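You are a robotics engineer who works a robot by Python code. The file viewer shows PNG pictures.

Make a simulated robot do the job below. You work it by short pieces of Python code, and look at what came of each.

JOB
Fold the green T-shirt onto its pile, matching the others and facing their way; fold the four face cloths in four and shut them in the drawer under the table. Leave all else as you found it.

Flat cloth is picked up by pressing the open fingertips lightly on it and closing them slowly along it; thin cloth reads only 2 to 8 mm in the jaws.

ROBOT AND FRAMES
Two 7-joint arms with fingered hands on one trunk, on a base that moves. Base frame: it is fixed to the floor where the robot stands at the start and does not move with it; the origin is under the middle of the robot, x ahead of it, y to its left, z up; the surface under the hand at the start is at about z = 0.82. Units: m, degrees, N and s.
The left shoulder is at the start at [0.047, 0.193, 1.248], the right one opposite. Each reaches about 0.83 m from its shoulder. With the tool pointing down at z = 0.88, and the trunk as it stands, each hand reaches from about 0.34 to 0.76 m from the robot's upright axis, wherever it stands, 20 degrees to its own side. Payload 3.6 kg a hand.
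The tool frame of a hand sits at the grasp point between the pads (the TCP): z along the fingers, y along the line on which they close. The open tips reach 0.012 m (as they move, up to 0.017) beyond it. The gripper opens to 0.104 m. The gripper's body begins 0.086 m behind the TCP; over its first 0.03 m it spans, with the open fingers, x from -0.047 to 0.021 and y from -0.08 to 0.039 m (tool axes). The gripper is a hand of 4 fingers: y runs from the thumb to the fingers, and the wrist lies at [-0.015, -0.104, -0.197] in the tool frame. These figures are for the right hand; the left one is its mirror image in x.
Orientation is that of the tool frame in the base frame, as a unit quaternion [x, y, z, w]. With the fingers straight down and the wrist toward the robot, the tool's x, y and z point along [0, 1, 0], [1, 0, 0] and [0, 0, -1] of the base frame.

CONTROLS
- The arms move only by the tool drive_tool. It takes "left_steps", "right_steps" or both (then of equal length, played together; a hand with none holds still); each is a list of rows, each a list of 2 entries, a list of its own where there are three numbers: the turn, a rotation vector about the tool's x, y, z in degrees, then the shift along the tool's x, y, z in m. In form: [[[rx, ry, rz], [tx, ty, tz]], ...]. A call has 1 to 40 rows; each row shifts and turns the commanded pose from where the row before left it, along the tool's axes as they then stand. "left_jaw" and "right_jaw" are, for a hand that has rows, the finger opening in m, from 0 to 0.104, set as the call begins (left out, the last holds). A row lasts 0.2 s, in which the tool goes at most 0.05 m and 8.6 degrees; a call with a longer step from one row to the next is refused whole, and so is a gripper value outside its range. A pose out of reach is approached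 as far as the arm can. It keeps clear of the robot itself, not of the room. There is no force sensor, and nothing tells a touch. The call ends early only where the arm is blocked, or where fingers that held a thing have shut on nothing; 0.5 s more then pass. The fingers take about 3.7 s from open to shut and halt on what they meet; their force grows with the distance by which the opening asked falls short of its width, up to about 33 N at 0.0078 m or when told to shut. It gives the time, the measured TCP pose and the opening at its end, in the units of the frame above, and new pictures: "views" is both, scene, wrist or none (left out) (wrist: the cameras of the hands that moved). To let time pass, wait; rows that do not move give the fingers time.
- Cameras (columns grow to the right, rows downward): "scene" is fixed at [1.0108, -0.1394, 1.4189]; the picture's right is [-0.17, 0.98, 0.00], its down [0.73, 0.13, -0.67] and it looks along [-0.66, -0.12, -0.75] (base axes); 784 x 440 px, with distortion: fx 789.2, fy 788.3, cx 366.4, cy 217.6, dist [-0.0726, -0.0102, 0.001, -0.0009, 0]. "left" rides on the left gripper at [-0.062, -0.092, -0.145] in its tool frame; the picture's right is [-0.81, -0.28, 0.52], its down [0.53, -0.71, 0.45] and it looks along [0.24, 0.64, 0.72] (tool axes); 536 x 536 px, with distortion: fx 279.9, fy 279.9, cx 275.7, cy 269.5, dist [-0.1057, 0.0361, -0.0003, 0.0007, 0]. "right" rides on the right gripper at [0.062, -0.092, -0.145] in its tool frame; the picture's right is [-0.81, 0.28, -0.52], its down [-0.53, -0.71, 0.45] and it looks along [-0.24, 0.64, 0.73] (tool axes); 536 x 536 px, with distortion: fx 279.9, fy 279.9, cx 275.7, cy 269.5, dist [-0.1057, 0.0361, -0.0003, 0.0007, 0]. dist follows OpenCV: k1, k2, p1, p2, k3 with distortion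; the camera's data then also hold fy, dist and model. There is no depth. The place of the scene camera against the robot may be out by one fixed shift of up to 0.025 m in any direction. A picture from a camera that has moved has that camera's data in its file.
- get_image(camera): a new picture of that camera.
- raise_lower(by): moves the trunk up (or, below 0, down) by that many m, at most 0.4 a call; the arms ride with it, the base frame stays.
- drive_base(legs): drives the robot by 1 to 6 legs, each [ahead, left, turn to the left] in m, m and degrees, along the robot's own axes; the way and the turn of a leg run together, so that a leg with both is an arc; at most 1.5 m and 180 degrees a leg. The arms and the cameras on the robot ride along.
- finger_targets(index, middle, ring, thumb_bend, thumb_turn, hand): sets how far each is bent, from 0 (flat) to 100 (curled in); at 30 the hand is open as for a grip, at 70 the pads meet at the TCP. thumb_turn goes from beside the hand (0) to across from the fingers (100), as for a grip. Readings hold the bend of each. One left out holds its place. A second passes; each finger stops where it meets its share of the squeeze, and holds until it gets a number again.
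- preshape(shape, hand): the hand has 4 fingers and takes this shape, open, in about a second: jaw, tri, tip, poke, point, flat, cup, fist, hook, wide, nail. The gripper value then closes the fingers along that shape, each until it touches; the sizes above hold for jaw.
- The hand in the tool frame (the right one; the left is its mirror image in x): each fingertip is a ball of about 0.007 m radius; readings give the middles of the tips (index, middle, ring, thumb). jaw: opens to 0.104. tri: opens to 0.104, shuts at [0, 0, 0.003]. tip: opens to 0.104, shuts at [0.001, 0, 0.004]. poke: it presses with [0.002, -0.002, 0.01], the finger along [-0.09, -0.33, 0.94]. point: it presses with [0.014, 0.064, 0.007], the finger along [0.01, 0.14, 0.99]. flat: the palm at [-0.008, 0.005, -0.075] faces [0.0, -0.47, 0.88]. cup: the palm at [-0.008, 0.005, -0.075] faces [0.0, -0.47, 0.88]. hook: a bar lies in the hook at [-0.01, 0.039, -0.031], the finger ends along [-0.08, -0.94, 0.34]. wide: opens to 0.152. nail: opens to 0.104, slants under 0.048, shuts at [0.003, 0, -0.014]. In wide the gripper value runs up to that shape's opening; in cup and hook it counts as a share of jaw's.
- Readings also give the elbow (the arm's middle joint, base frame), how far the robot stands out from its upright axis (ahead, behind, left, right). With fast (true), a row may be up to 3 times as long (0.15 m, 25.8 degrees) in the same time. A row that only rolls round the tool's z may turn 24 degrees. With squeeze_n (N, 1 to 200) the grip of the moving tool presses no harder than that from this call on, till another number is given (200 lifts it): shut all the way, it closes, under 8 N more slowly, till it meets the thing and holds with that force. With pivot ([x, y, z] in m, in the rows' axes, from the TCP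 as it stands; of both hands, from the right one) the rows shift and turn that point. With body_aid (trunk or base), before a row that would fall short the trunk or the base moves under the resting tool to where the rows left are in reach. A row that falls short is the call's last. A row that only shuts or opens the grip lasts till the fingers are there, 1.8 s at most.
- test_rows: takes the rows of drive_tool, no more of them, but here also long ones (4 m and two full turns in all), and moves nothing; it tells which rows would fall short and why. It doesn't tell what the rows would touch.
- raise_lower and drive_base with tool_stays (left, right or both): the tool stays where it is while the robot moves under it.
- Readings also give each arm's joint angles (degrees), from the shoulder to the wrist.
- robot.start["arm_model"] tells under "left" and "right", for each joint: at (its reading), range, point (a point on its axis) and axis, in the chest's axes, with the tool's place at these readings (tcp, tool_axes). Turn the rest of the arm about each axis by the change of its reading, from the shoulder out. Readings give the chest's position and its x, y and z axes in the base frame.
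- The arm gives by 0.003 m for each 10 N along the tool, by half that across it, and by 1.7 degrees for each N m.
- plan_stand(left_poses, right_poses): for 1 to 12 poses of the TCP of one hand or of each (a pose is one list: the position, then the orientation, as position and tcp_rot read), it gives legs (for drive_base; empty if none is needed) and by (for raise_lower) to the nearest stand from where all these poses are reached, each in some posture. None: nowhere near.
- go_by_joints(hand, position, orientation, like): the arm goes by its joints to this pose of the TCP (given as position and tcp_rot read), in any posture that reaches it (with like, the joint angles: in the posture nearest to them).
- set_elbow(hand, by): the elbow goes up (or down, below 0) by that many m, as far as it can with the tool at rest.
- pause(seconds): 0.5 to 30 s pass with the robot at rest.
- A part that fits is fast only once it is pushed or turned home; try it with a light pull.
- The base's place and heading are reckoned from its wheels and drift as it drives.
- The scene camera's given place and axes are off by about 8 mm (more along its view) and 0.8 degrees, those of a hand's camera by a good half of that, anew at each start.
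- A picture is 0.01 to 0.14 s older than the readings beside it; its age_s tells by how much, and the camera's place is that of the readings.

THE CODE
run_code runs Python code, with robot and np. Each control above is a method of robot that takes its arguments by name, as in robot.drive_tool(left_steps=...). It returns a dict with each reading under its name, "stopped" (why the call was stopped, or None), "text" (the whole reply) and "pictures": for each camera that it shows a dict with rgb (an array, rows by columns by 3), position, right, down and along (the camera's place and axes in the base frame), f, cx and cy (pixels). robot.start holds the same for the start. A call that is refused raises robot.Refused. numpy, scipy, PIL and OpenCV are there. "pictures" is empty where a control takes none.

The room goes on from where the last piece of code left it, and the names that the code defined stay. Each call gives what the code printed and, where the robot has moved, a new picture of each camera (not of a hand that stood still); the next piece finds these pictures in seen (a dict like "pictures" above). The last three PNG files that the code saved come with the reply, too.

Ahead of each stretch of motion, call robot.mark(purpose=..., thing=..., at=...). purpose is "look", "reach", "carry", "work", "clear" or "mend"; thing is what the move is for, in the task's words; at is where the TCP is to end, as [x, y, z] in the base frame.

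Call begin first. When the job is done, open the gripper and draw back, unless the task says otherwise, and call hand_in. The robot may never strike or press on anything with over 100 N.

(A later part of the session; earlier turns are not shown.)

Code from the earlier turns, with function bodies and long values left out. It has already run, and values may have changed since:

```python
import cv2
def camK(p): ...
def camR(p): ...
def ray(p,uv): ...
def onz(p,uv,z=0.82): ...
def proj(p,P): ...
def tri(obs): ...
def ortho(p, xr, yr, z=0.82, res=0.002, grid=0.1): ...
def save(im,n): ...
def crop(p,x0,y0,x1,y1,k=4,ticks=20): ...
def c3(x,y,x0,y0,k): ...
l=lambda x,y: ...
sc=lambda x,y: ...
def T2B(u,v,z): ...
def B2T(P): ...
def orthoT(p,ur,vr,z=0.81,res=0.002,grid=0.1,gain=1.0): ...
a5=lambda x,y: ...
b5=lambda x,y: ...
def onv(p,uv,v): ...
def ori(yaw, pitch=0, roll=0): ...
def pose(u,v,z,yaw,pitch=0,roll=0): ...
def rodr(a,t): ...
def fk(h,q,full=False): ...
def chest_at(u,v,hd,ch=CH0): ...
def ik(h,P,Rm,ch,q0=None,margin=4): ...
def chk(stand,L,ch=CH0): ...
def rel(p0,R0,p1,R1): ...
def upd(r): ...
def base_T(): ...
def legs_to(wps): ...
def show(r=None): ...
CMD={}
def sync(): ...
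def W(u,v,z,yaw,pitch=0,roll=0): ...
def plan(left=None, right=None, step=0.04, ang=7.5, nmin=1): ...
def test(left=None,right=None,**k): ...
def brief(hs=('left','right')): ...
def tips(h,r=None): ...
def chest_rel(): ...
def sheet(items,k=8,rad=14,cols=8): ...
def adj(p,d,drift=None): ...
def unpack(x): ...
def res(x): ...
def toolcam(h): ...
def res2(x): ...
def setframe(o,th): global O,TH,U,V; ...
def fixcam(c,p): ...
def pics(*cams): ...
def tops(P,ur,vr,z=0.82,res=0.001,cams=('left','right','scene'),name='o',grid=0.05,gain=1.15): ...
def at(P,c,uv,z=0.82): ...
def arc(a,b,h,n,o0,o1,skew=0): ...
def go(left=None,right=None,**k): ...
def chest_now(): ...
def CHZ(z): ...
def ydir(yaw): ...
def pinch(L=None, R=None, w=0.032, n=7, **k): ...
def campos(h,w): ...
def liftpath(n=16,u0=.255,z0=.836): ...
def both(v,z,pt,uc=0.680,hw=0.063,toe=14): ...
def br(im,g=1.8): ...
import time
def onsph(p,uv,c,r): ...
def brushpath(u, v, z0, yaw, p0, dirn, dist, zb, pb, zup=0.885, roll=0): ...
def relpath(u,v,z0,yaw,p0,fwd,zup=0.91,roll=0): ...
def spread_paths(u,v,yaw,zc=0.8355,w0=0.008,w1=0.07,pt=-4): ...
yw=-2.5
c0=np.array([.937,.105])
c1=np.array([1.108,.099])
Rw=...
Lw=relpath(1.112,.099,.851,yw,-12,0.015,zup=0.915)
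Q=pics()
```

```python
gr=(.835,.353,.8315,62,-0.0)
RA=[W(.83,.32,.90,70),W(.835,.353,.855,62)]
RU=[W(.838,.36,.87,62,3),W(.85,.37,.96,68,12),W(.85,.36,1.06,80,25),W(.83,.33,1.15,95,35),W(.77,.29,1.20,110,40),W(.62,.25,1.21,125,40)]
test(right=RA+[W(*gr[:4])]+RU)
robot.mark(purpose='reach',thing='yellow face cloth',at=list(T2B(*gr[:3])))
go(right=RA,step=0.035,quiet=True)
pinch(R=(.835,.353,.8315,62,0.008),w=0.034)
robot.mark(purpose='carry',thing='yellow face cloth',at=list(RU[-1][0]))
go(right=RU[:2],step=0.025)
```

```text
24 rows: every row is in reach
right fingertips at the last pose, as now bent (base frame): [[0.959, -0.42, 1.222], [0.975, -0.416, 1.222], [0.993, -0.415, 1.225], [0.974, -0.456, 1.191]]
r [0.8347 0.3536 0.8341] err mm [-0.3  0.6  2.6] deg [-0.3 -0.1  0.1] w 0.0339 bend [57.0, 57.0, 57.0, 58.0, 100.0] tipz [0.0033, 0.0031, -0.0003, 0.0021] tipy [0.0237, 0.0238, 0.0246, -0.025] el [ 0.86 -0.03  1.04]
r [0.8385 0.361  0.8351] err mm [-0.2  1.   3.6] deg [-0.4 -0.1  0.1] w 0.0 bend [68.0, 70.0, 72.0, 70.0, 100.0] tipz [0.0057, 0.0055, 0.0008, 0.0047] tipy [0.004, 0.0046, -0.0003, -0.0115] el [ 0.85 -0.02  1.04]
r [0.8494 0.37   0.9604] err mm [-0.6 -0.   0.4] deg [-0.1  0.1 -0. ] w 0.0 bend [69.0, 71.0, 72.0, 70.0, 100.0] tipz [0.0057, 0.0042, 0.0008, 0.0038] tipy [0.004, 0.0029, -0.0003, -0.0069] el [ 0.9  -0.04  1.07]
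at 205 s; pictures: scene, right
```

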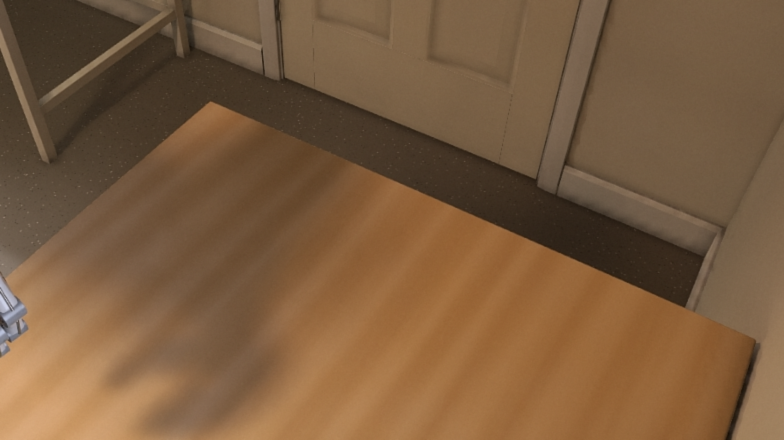

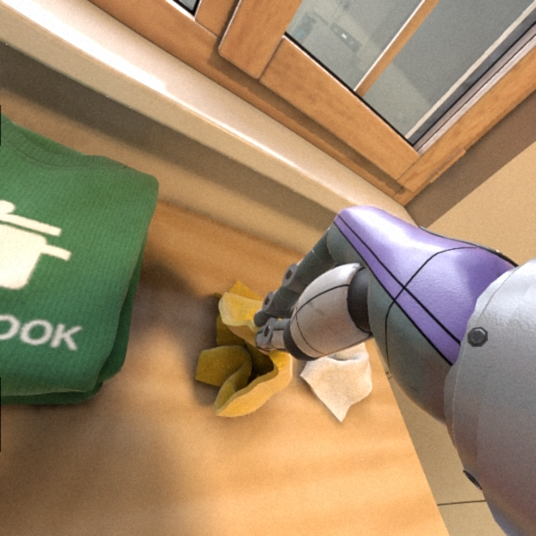

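```python
RU=[W(.86,.36,1.06,75,25),W(.86,.31,1.16,88,35),W(.80,.25,1.21,105,40),W(.68,.23,1.21,118,40),W(.60,.235,1.21,125,40)]
LU=[W(.40,.145,.96,74,3),W(.39,.15,.965,66,8),W(.38,.155,.97,58,13),W(.375,.16,.975,52,18),W(.37,.165,.98,48,22)]
test(left=LU,right=RU)
go(left=LU,right=RU,step=0.03)
time.sleep(1.5)
Q=pics();save(np.hstack([cv2.resize(Q[k]['rgb'],None,fx=1.7,fy=1.7,interpolation=cv2.INTER_CUBIC) for k in('left','right')]),'a')
```

```text
16 rows: every row is in reach
left fingertips at the last pose, as now bent (base frame): [[0.729, -0.422, 0.985], [0.721, -0.407, 0.985], [0.713, -0.393, 0.989], [0.688, -0.436, 0.969]]
right fingertips at the last pose, as now bent (base frame): [[0.937, -0.442, 1.208], [0.956, -0.439, 1.209], [0.973, -0.439, 1.209], [0.946, -0.449, 1.202]]
l [0.3696 0.1642 0.9802] err mm [-0.4 -0.8  0.2] deg [0.2 0.1 0.1] w 0.0297 bend [58.0, 59.0, 58.0, 58.0, 100.0] tipz [0.004, 0.0045, -0.0002, 0.0035] tipy [0.0222, 0.0228, 0.0222, -0.0229] el [ 0.04 -0.16  1.16]
r [0.5991 0.2342 1.21  ] err mm [-0.9 -0.8  0. ] deg [-0.1 -0.1  0.3] w 0.0 bend [69.0, 71.0, 72.0, 70.0, 100.0] tipz [0.0057, 0.0042, 0.0008, 0.0035] tipy [0.004, 0.0029, -0.0003, -0.0057] el [ 0.93 -0.04  1.12]
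at 212 s; pictures: scene, right, left, a.png
```

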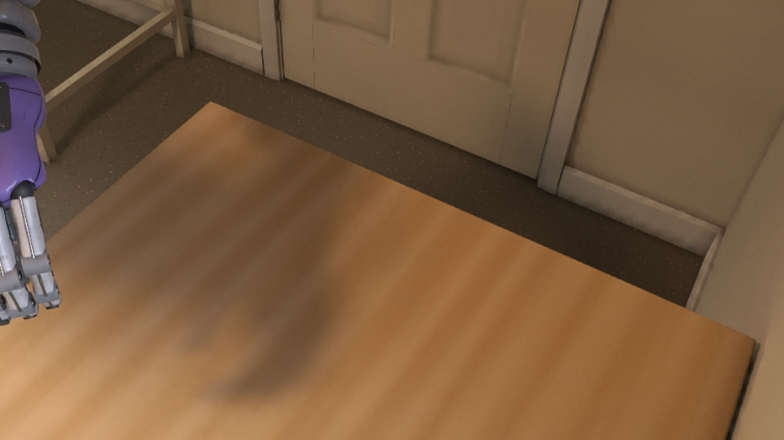

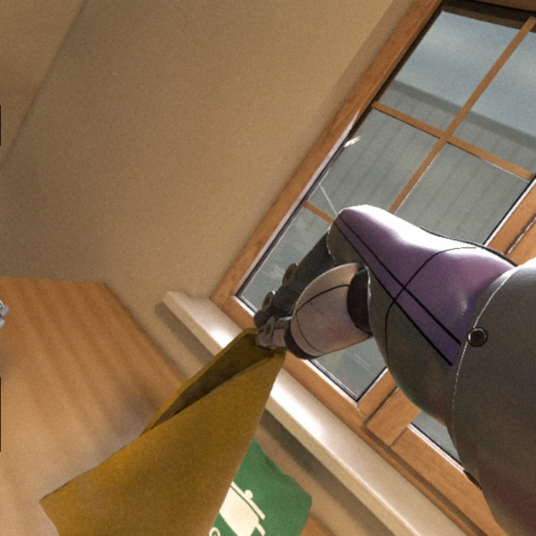

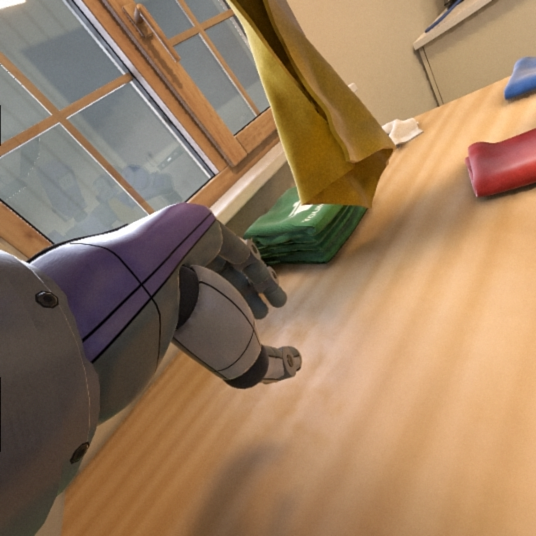

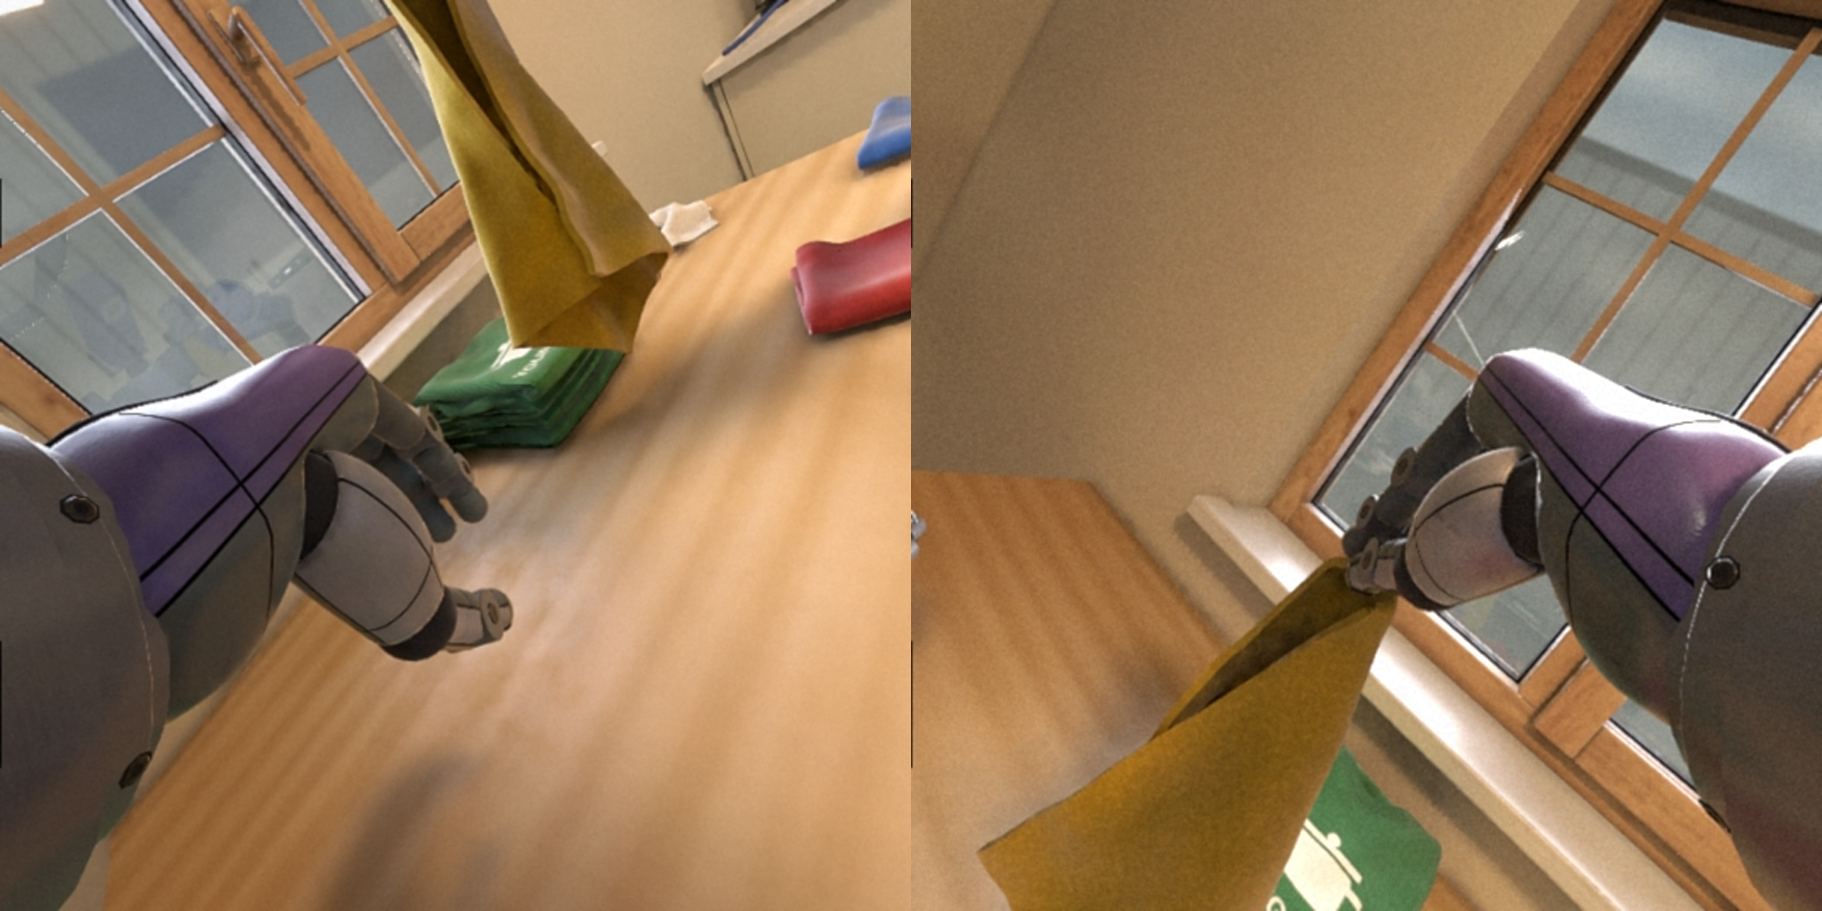

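```python
Q=pics()
save(np.hstack([br(crop(Q['left'],220,0,410,220,5,10),1.6),br(crop(Q['right'],20,316,290,536,5,20),1.6)]),'a')
X,e=tri([(Q['left'],(350,162)),(Q['right'],(40,498))]);print(B2T(X),e,np.linalg.norm(X-CMD['right'][0]))
```

```text
[0.5459 0.1909 0.9964] [0.0009, 0.0009] 0.22467002624970292
at 214 s; pictures: none, as the robot has not moved
```

```python
save(np.hstack([br(crop(Q['left'],220,0,410,220,5,10),1.6),br(crop(Q['right'],20,316,290,536,5,20),1.6)]),'b')
print(B2T(Q['left']['position']),B2T(Q['right']['position']))
```

```text
[0.3229 0.0157 1.0826] [0.6443 0.0602 1.2633]
at 214 s; pictures: none, as the robot has not moved
```

View /workdir/runs/start0/b.png

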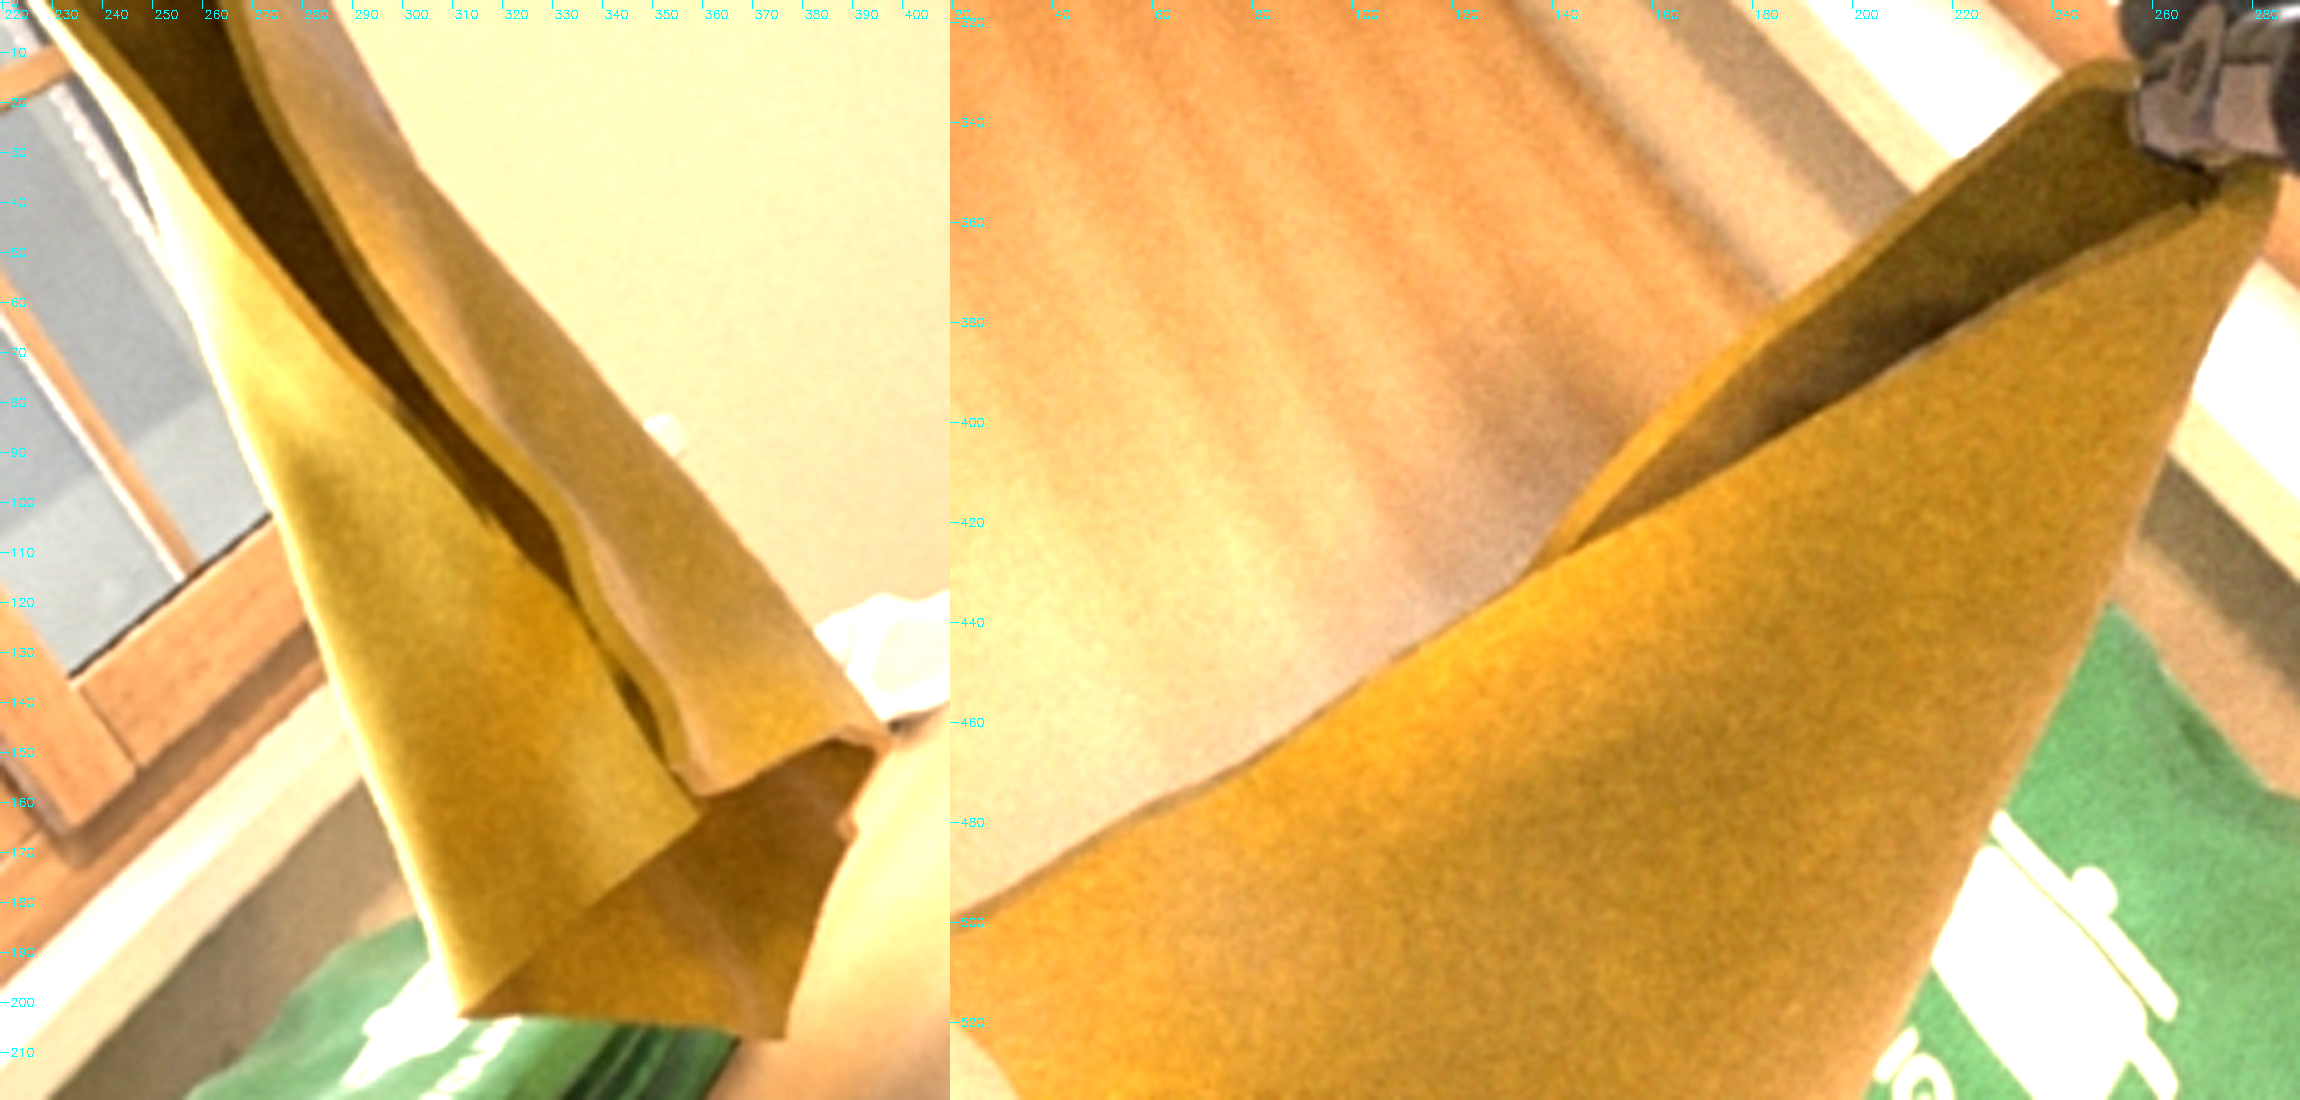

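```python
r=upd(robot.pause(seconds=1.0))
Q=pics()
save(br(crop(Q['left'],220,0,410,220,4,10),1.5),'a');save(br(crop(Q['right'],0,316,290,536,4,20),1.5),'b')
```

```text
at 218 s; pictures: scene, a.png, b.png
```

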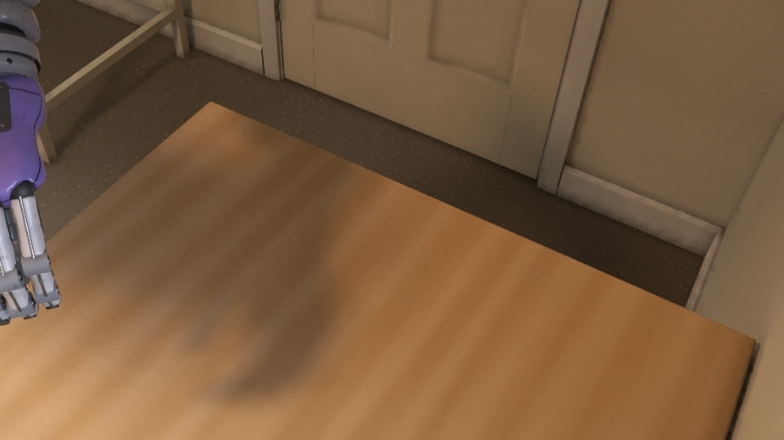

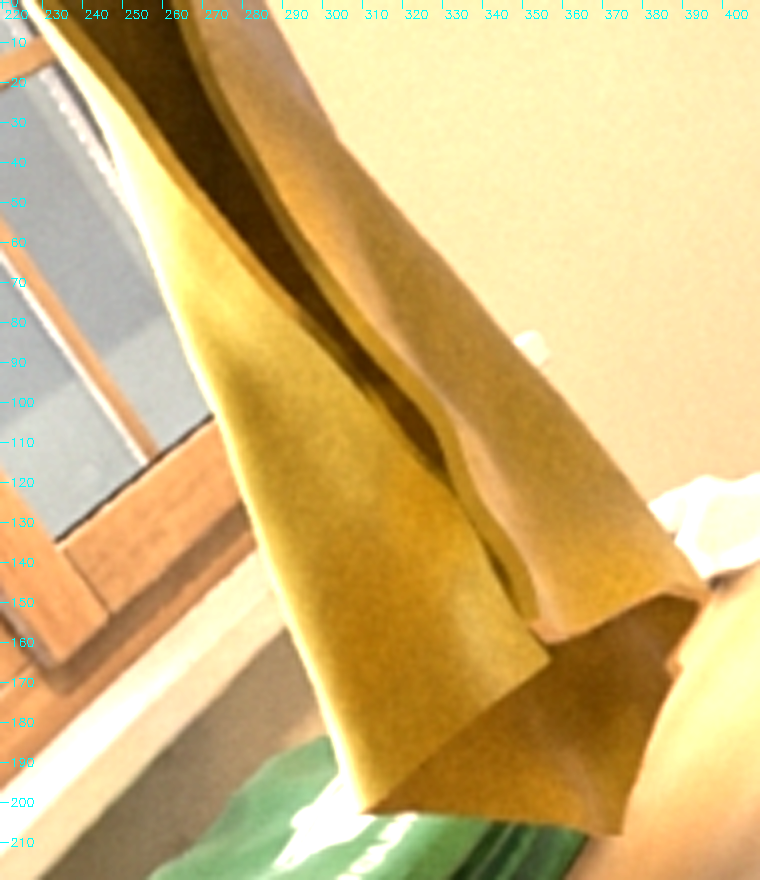

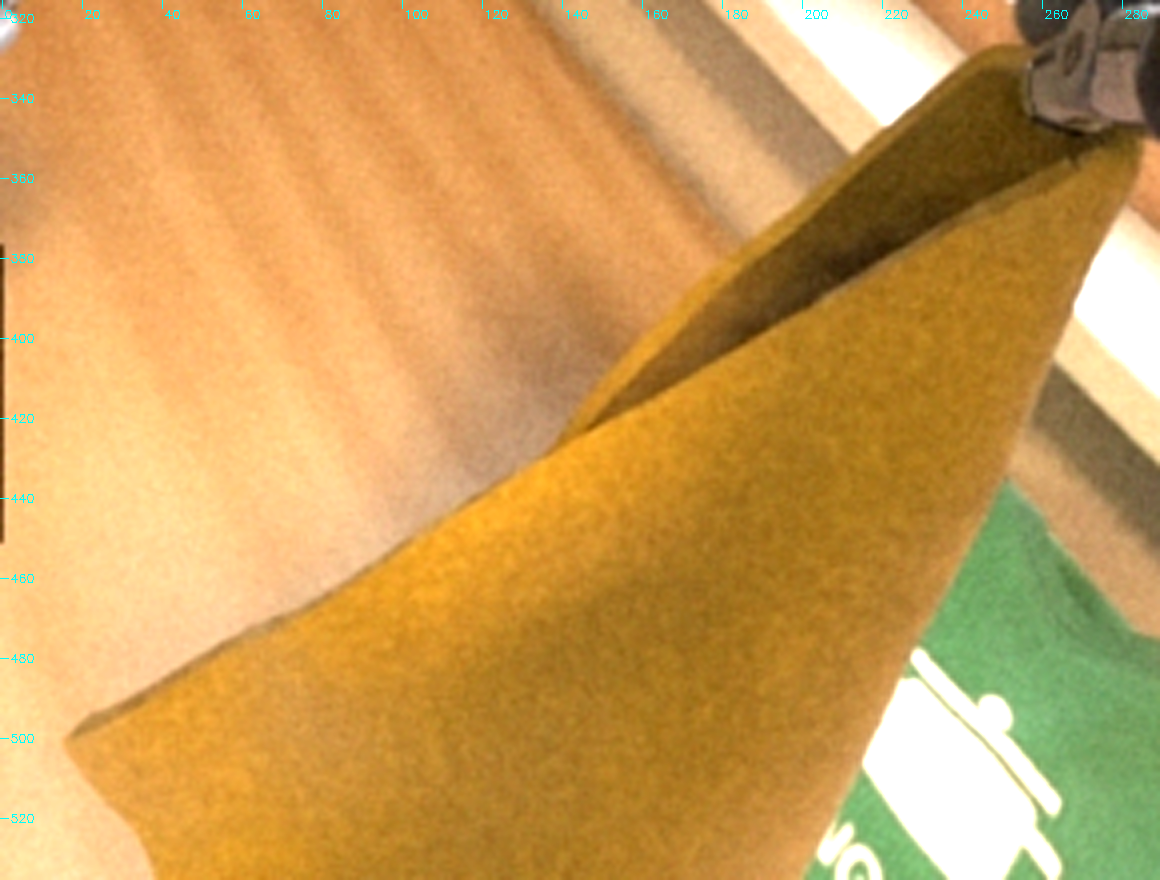

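```python
A3,e=tri([(Q['left'],(354,158)),(Q['right'],(15.5,500))]);G=CMD['right'][0];print('A',B2T(A3),e,np.linalg.norm(A3-G))
def sph2(p,uv,c,r):
    d=ray(p,uv)[0];o=np.array(p['position'])-c;b=d@o;D=b*b-(o@o-r*r)
    return [B2T(np.array(p['position'])+t*d) for t in ((-b-np.sqrt(D),-b+np.sqrt(D)) if D>0 else ())]
print('B',sph2(Q['left'],(356.5,164),G,0.235),sph2(Q['left'],(356.5,164),G,0.245))
print('opp',sph2(Q['left'],(374.5,208),G,0.33))
print('fold B',sph2(Q['left'],(310,202.5),G,0.255))
for uvr in [(30,518),(37,533)]:
    best=min((tri([(Q['left'],ul),(Q['right'],uvr)])[1][0],ul) for ul in [(358+t*30,159.5-t*12.5) for t in np.linspace(0,1,60)]);X,_=tri([(Q['left'],best[1]),(Q['right'],uvr)]);print('low edge',B2T(X),best)
ea=np.array([(352,152),(345,140),(336,125),(331,110),(327,100),(312,82),(295,60),(280,38),(270,18)],float);ea=np.vstack([np.linspace(ea[i],ea[i+1],15) for i in range(len(ea)-1)])
for uvr in [(50,479),(80,465),(110,446),(140,427),(200,393)]:
    best=min((tri([(Q['left'],tuple(ul)),(Q['right'],uvr)])[1][0],tuple(ul)) for ul in ea);X,_=tri([(Q['left'],best[1]),(Q['right'],uvr)]);print('edge A',B2T(X),best[0])
eb=np.array([(356,164),(340,138),(325,113),(305,90),(285,70),(265,48),(245,20)],float);eb=np.vstack([np.linspace(eb[i],eb[i+1],15) for i in range(len(eb)-1)])
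for uvr in [(142,422),(170,392),(200,368)]:
    best=min((tri([(Q['left'],tuple(ul)),(Q['right'],uvr)])[1][0],tuple(ul)) for ul in eb);X,_=tri([(Q['left'],best[1]),(Q['right'],uvr)]);print('edge B',B2T(X),best[0])
```

```text
A [0.5392 0.1785 1.0011] [0.0001, 0.0001] 0.22482348730941767
B [array([0.5122, 0.159 , 1.0057]), array([0.584 , 0.2133, 0.9766])] [array([0.4845, 0.1379, 1.017 ]), array([0.6117, 0.2343, 0.9653])]
opp [array([0.374 , 0.0558, 1.0497]), array([0.6331, 0.2596, 0.8826])]
fold B [array([0.4535, 0.1656, 1.0132]), array([0.5469, 0.2729, 0.9635])]
low edge [0.5529 0.1851 0.9931] (0.0, (np.float64(358.50847457627117), np.float64(159.28813559322035)))
low edge [0.5633 0.1874 0.9893] (0.0001, (np.float64(362.5762711864407), np.float64(157.59322033898306)))
edge A [0.5489 0.1851 1.0274] 0.0001
edge A [0.5604 0.1894 1.0524] 0.0001
edge A [0.5669 0.1983 1.073 ] 0.0002
edge A [0.5736 0.2071 1.0952] 0.0001
edge A [0.59   0.2208 1.1402] 0.0002
edge B [0.5682 0.2163 1.0887] 0.0003
edge B [0.5692 0.2249 1.1182] 0.0001
edge B [0.5746 0.2328 1.1454] 0.0
at 218 s; pictures: none, as the robot has not moved
```

```python
At=B2T(A3);gp=np.r_[At[:2]+0.022*ydir(22),At[2]+0.011];gw=W(*gp,112,0,-60)
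zd=gw[1].apply([0,0,1]);pre=(gw[0]-0.06*zd,gw[1])
LA=[W(.43,.15,1.02,80,10,-30),pre]
test(left=LA+[gw])
robot.mark(purpose='reach',thing='yellow face cloth',at=list(gw[0]))
go(left=LA+[(gw[0]-0.03*zd,gw[1])],lj=0.04,step=[.035,.03,.015])
Q=pics()
X,e=tri([(Q['right'],(15.5,500)),(Q['left'],tuple(proj(Q['left'],A3)[0]))]);print(proj(Q['left'],A3),proj(Q['right'],A3))
```

```text
14 rows: every row is in reach
left fingertips at the last pose, as now bent (base frame): [[0.897, -0.455, 1.015], [0.888, -0.455, 1.001], [0.877, -0.454, 0.989], [0.893, -0.5, 1.011]]
l [0.5358 0.176  1.0276] err mm [ 0.3 -1.   0.5] deg [-0.2 -0.   0. ] w 0.0387 bend [54.0, 55.0, 55.0, 56.0, 100.0] tipz [0.0033, 0.0037, 0.0006, 0.0024] tipy [0.0261, 0.0267, 0.0276, -0.0281] el [ 0.15 -0.08  1.03]
[[261.3062 341.9946]] [[ 15.5773 500.0425]]
at 222 s; pictures: scene, left
```

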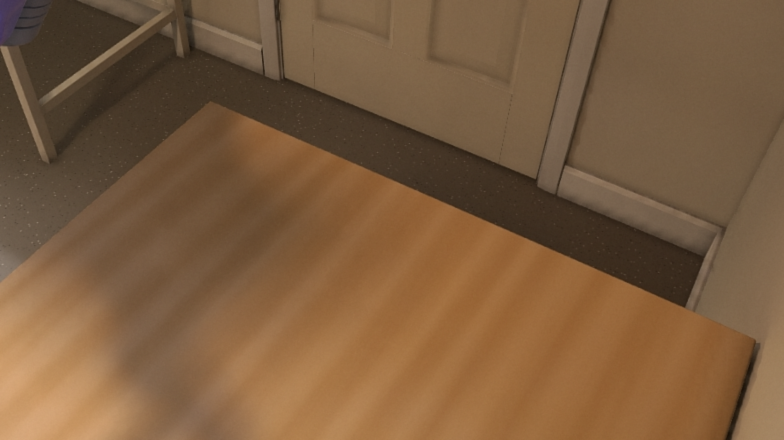

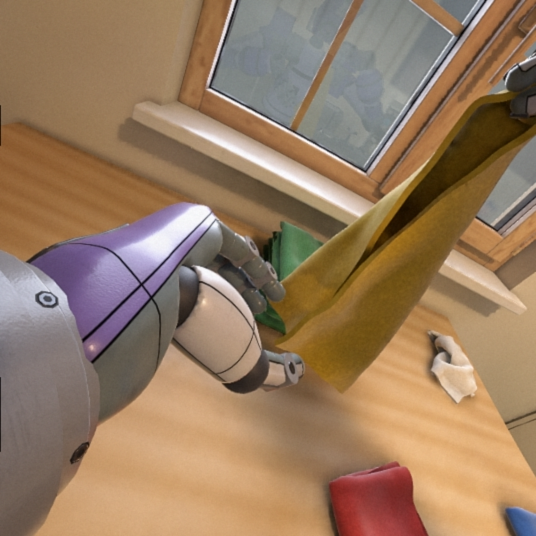

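```python
Q=pics('left','right')
save(np.hstack([br(crop(Q['left'],220,250,380,410,4,10),1.5),br(crop(Q['right'],0,376,160,536,4,10),1.5)]),'a')
```

```text
at 223 s; pictures: a.png
```

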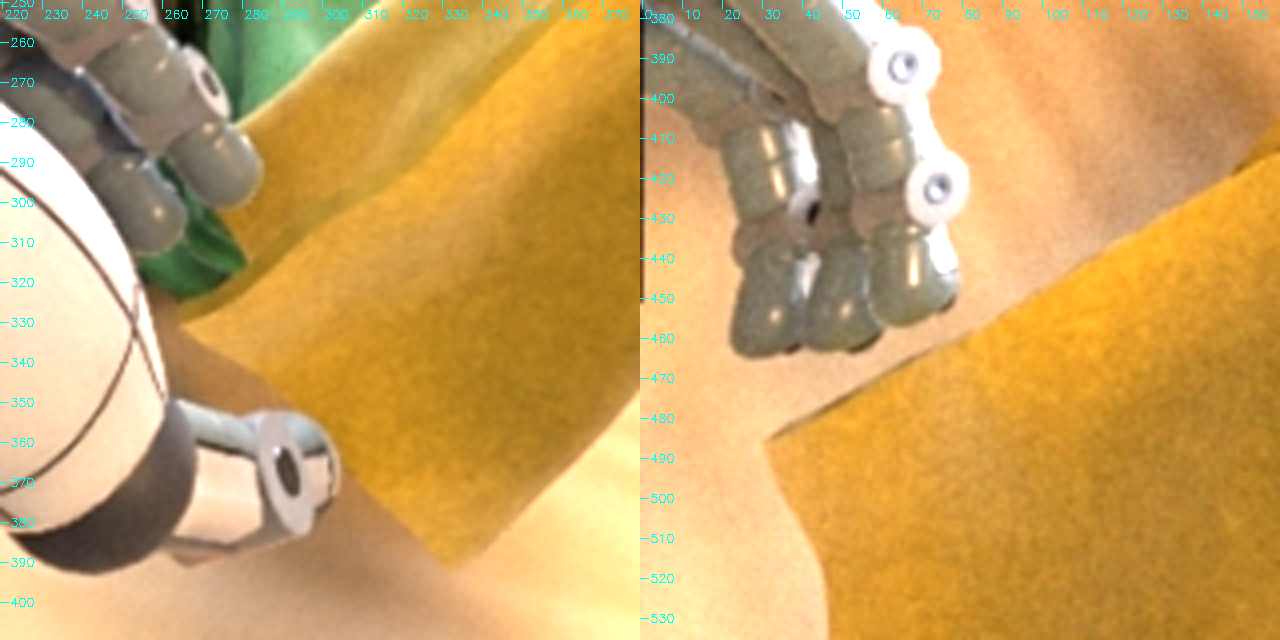

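```python
A4,e=tri([(Q['left'],(264,329)),(Q['right'],(30,485))]);print(B2T(A4),e)
At=B2T((A3+A4)/2);gp=np.r_[At[:2]+0.024*ydir(22),At[2]+0.010];gw=W(*gp,112,0,-60)
go(left=[gw],step=0.012,quiet=True)
go(left=[gw]*8,lj=0)
Q=pics('left','right')
save(np.hstack([br(crop(Q['left'],200,230,400,430,4,10),1.4),br(crop(Q['right'],0,336,200,536,4,10),1.4)]),'a')
```

```text
[0.5372 0.1847 1.0074] [0.0003, 0.0003]
l [0.5607 0.1902 1.014 ] err mm [ 0.2 -0.4 -0.2] deg [-0.2  0.1  0. ] w 0.0 bend [70.0, 72.0, 72.0, 71.0, 100.0] tipz [0.0046, 0.0039, 0.0, 0.0031] tipy [0.0035, -0.0005, 0.0001, -0.0075] el [ 0.18 -0.07  1.02]
at 227 s; pictures: scene, left, a.png
```

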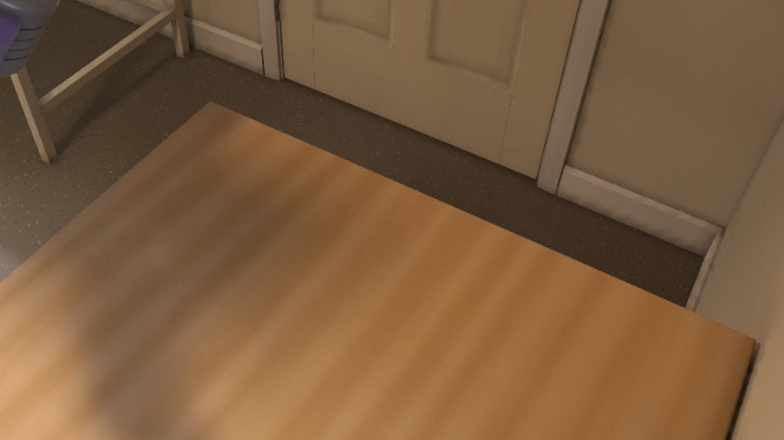

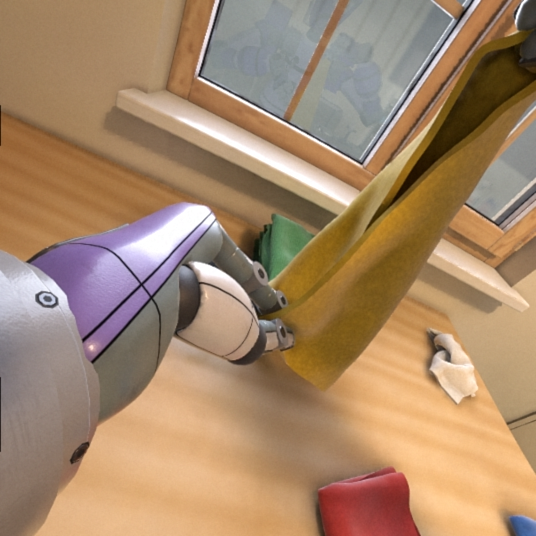

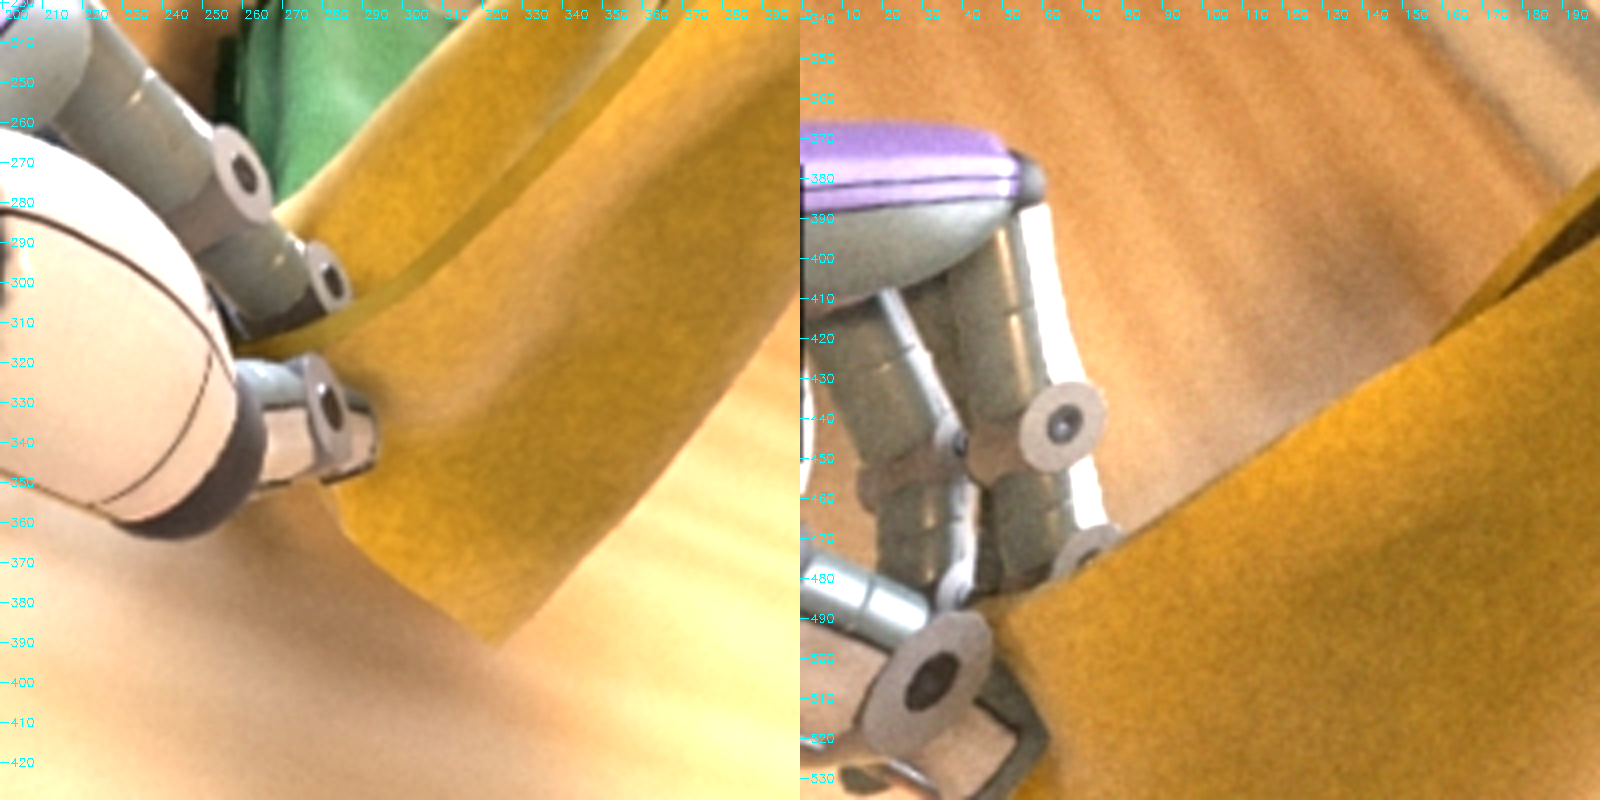

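```python
import inspect
show()
Q=pics('left','right','scene')
save(np.hstack([Q['left']['rgb'],Q['right']['rgb']]),'lr')
```

```text
stopped: None t 227.4 base [ 0.529 -0.317 90.019] out [0.58, 0.26, 0.43, 0.48] trunk [-0.437, 0.1] chest [ 0.5295 -0.2764  1.2141] pitch 24.8
  left [0.5607 0.1902 1.014 ] w 0.0 q [66.8, 35.5, -59.4, 127.2, 8.3, -64.0, 121.9] el [ 0.175 -0.07   1.016]
  right [0.5992 0.2343 1.2099] w 0.0 q [87.6, 46.0, -37.5, 122.2, 51.5, -58.5, 31.0] el [ 0.933 -0.041  1.121]
at 227 s; pictures: lr.png
```

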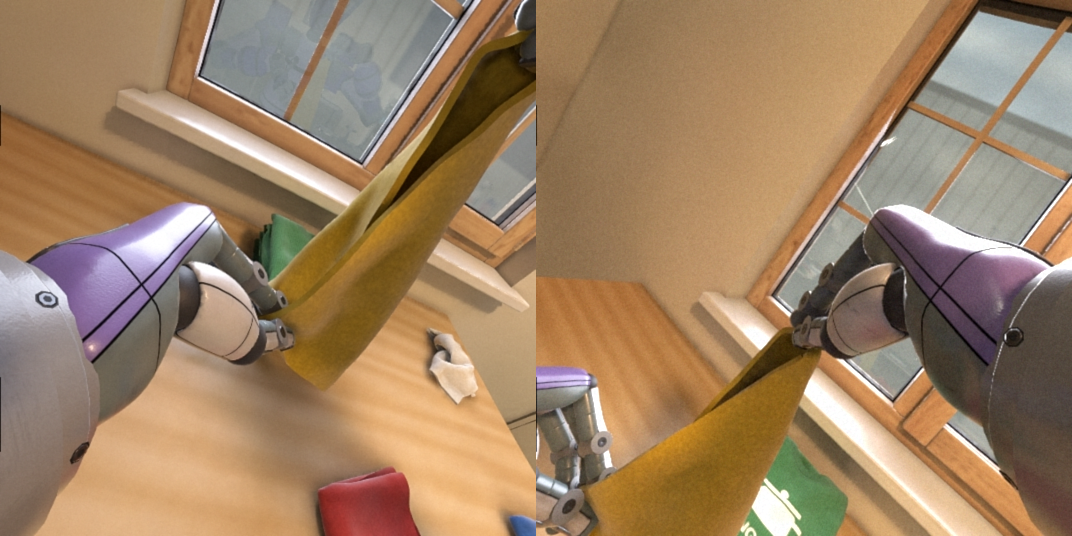

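```python
sync()
L0=np.array([0.5607,0.1902,1.014]);R0=np.array([0.5992,0.2343,1.2099])
m0=(L0+R0)/2;m1=np.array([0.47,0.14,1.125]);d0=(R0-L0);l0=np.linalg.norm(d0);d0/=l0;d1=np.array([1.,0,0])
om=np.arccos(d0@d1);Ls=[];Rs=[];n=10
for i in range(1,n+1):
    t=i/n;d=(np.sin((1-t)*om)*d0+np.sin(t*om)*d1)/np.sin(om);m=m0+(m1-m0)*t;l=l0+(0.198-l0)*min(1,2*t)
    Ls.append(W(*(m-d*l/2),112+(92-112)*t,0+12*t,-60+52*t));Rs.append(W(*(m+d*l/2),125+20*t,40-25*t,0))
test(left=Ls,right=Rs,step=0.03,ang=7)
```

```text
10 rows: every row is in reach
left fingertips at the last pose, as now bent (base frame): [[0.706, -0.448, 1.123], [0.688, -0.446, 1.119], [0.673, -0.439, 1.121], [0.696, -0.456, 1.12]]
right fingertips at the last pose, as now bent (base frame): [[0.874, -0.522, 1.121], [0.891, -0.513, 1.122], [0.906, -0.507, 1.124], [0.886, -0.527, 1.119]]
at 227 s; pictures: scene
```

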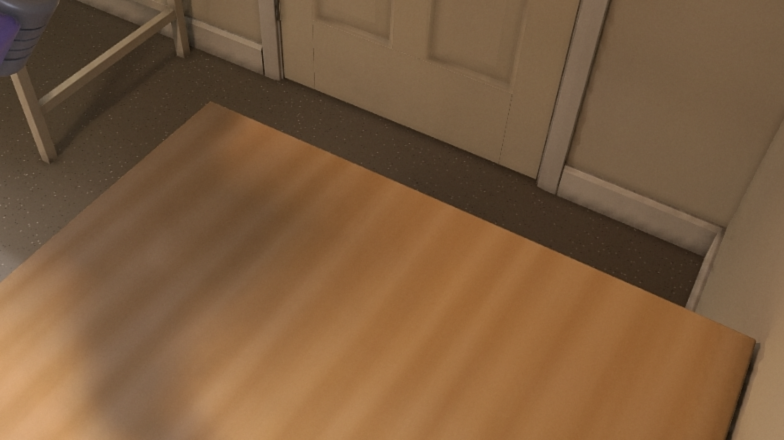

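```python
robot.mark(purpose='work',thing='yellow face cloth',at=list(map(float,Ls[-1][0])))
go(left=Ls,right=Rs,step=0.03,ang=7)
Q=pics('left','right')
save(np.hstack([br(Q['left']['rgb'],1.2),br(Q['right']['rgb'],1.2)]),'lr')
```

```text
l [0.3723 0.1388 1.1244] err mm [ 1.3 -1.2 -0.6] deg [-0.  -0.1  0.3] w 0.0 bend [69.0, 72.0, 72.0, 72.0, 100.0] tipz [0.0046, 0.003, 0.0, 0.0031] tipy [0.0035, -0.0019, 0.0001, -0.0063] el [ 0.08 -0.09  1.19]
r [0.5663 0.1394 1.125 ] err mm [-2.7 -0.6  0. ] deg [-0.2  0.2 -0.2] w 0.0 bend [67.0, 71.0, 72.0, 70.0, 100.0] tipz [0.005, 0.0038, 0.0008, 0.0033] tipy [0.0053, 0.0041, -0.0003, -0.0043] el [ 0.93 -0.03  1.14]
at 230 s; pictures: scene, right, left, lr.png
```

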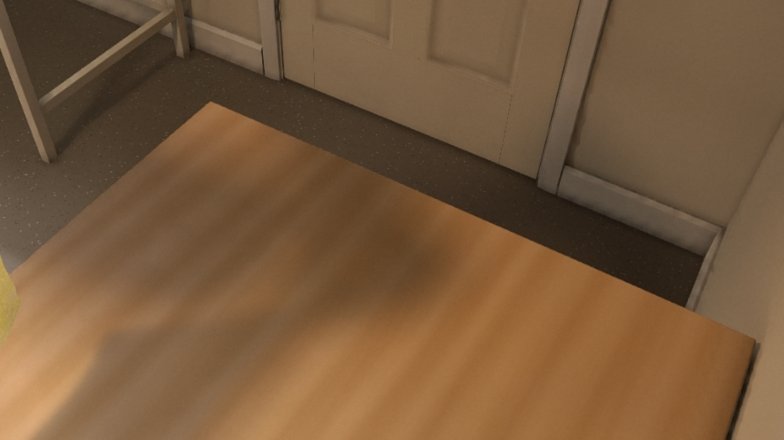

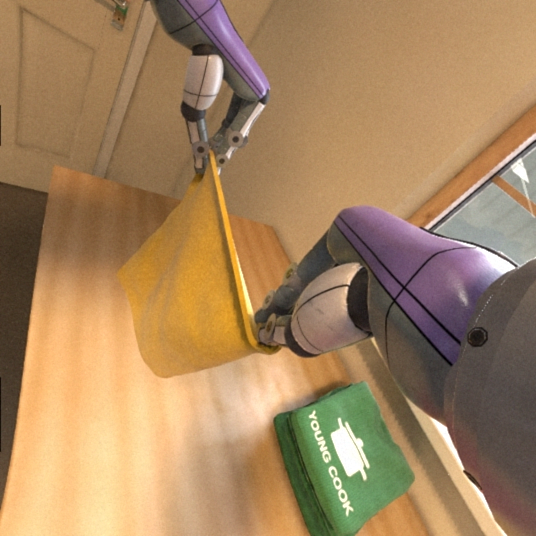

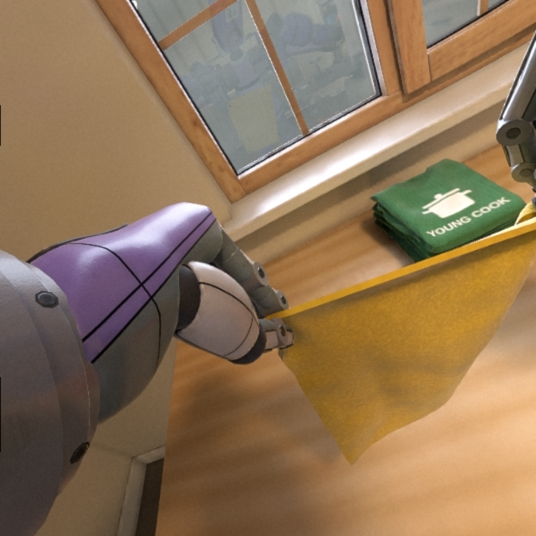

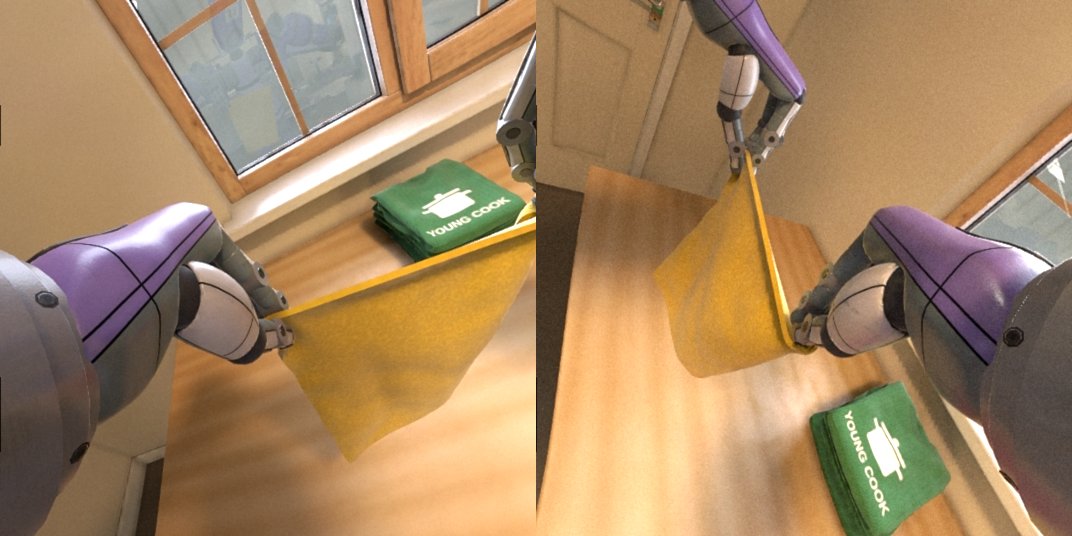

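```python
a=crop(Q['right'],100,130,360,400,k=3);b=crop(Q['left'],276,190,536,480,k=3)
save(br(np.hstack([np.pad(a,((0,b.shape[0]-a.shape[0]),(0,0),(0,0))),b]),1.2),'z')
X,e=tri([(Q['left'],(352,463)),(Q['right'],(118,272))]);print('BL',B2T(X),e)
for uv in [(165,377),(150,365),(140,345),(200,372),(245,360)]:
  best=min(((sum(tri([(Q['left'],p),(Q['right'],uv)])[1]),p) for p in [(380,441),(400,428),(420,417),(440,405),(455,390),(470,365),(490,335),(510,300),(530,262)]))
  print(uv,best,B2T(tri([(Q['left'],best[1]),(Q['right'],uv)])[0]))
```

```text
BL [0.35   0.1031 0.9008] [0.0001, 0.0001]
(165, 377) (0.0026, (470, 365)) [0.5152 0.1483 0.9079]
(150, 365) (0.0004, (455, 390)) [0.4896 0.1383 0.8873]
(140, 345) (0.0016, (440, 405)) [0.4649 0.1264 0.8961]
(200, 372) (0.006, (510, 300)) [0.5504 0.1444 1.0076]
(245, 360) (0.0128, (530, 262)) [0.5633 0.1516 1.0542]
at 230 s; pictures: z.png
```

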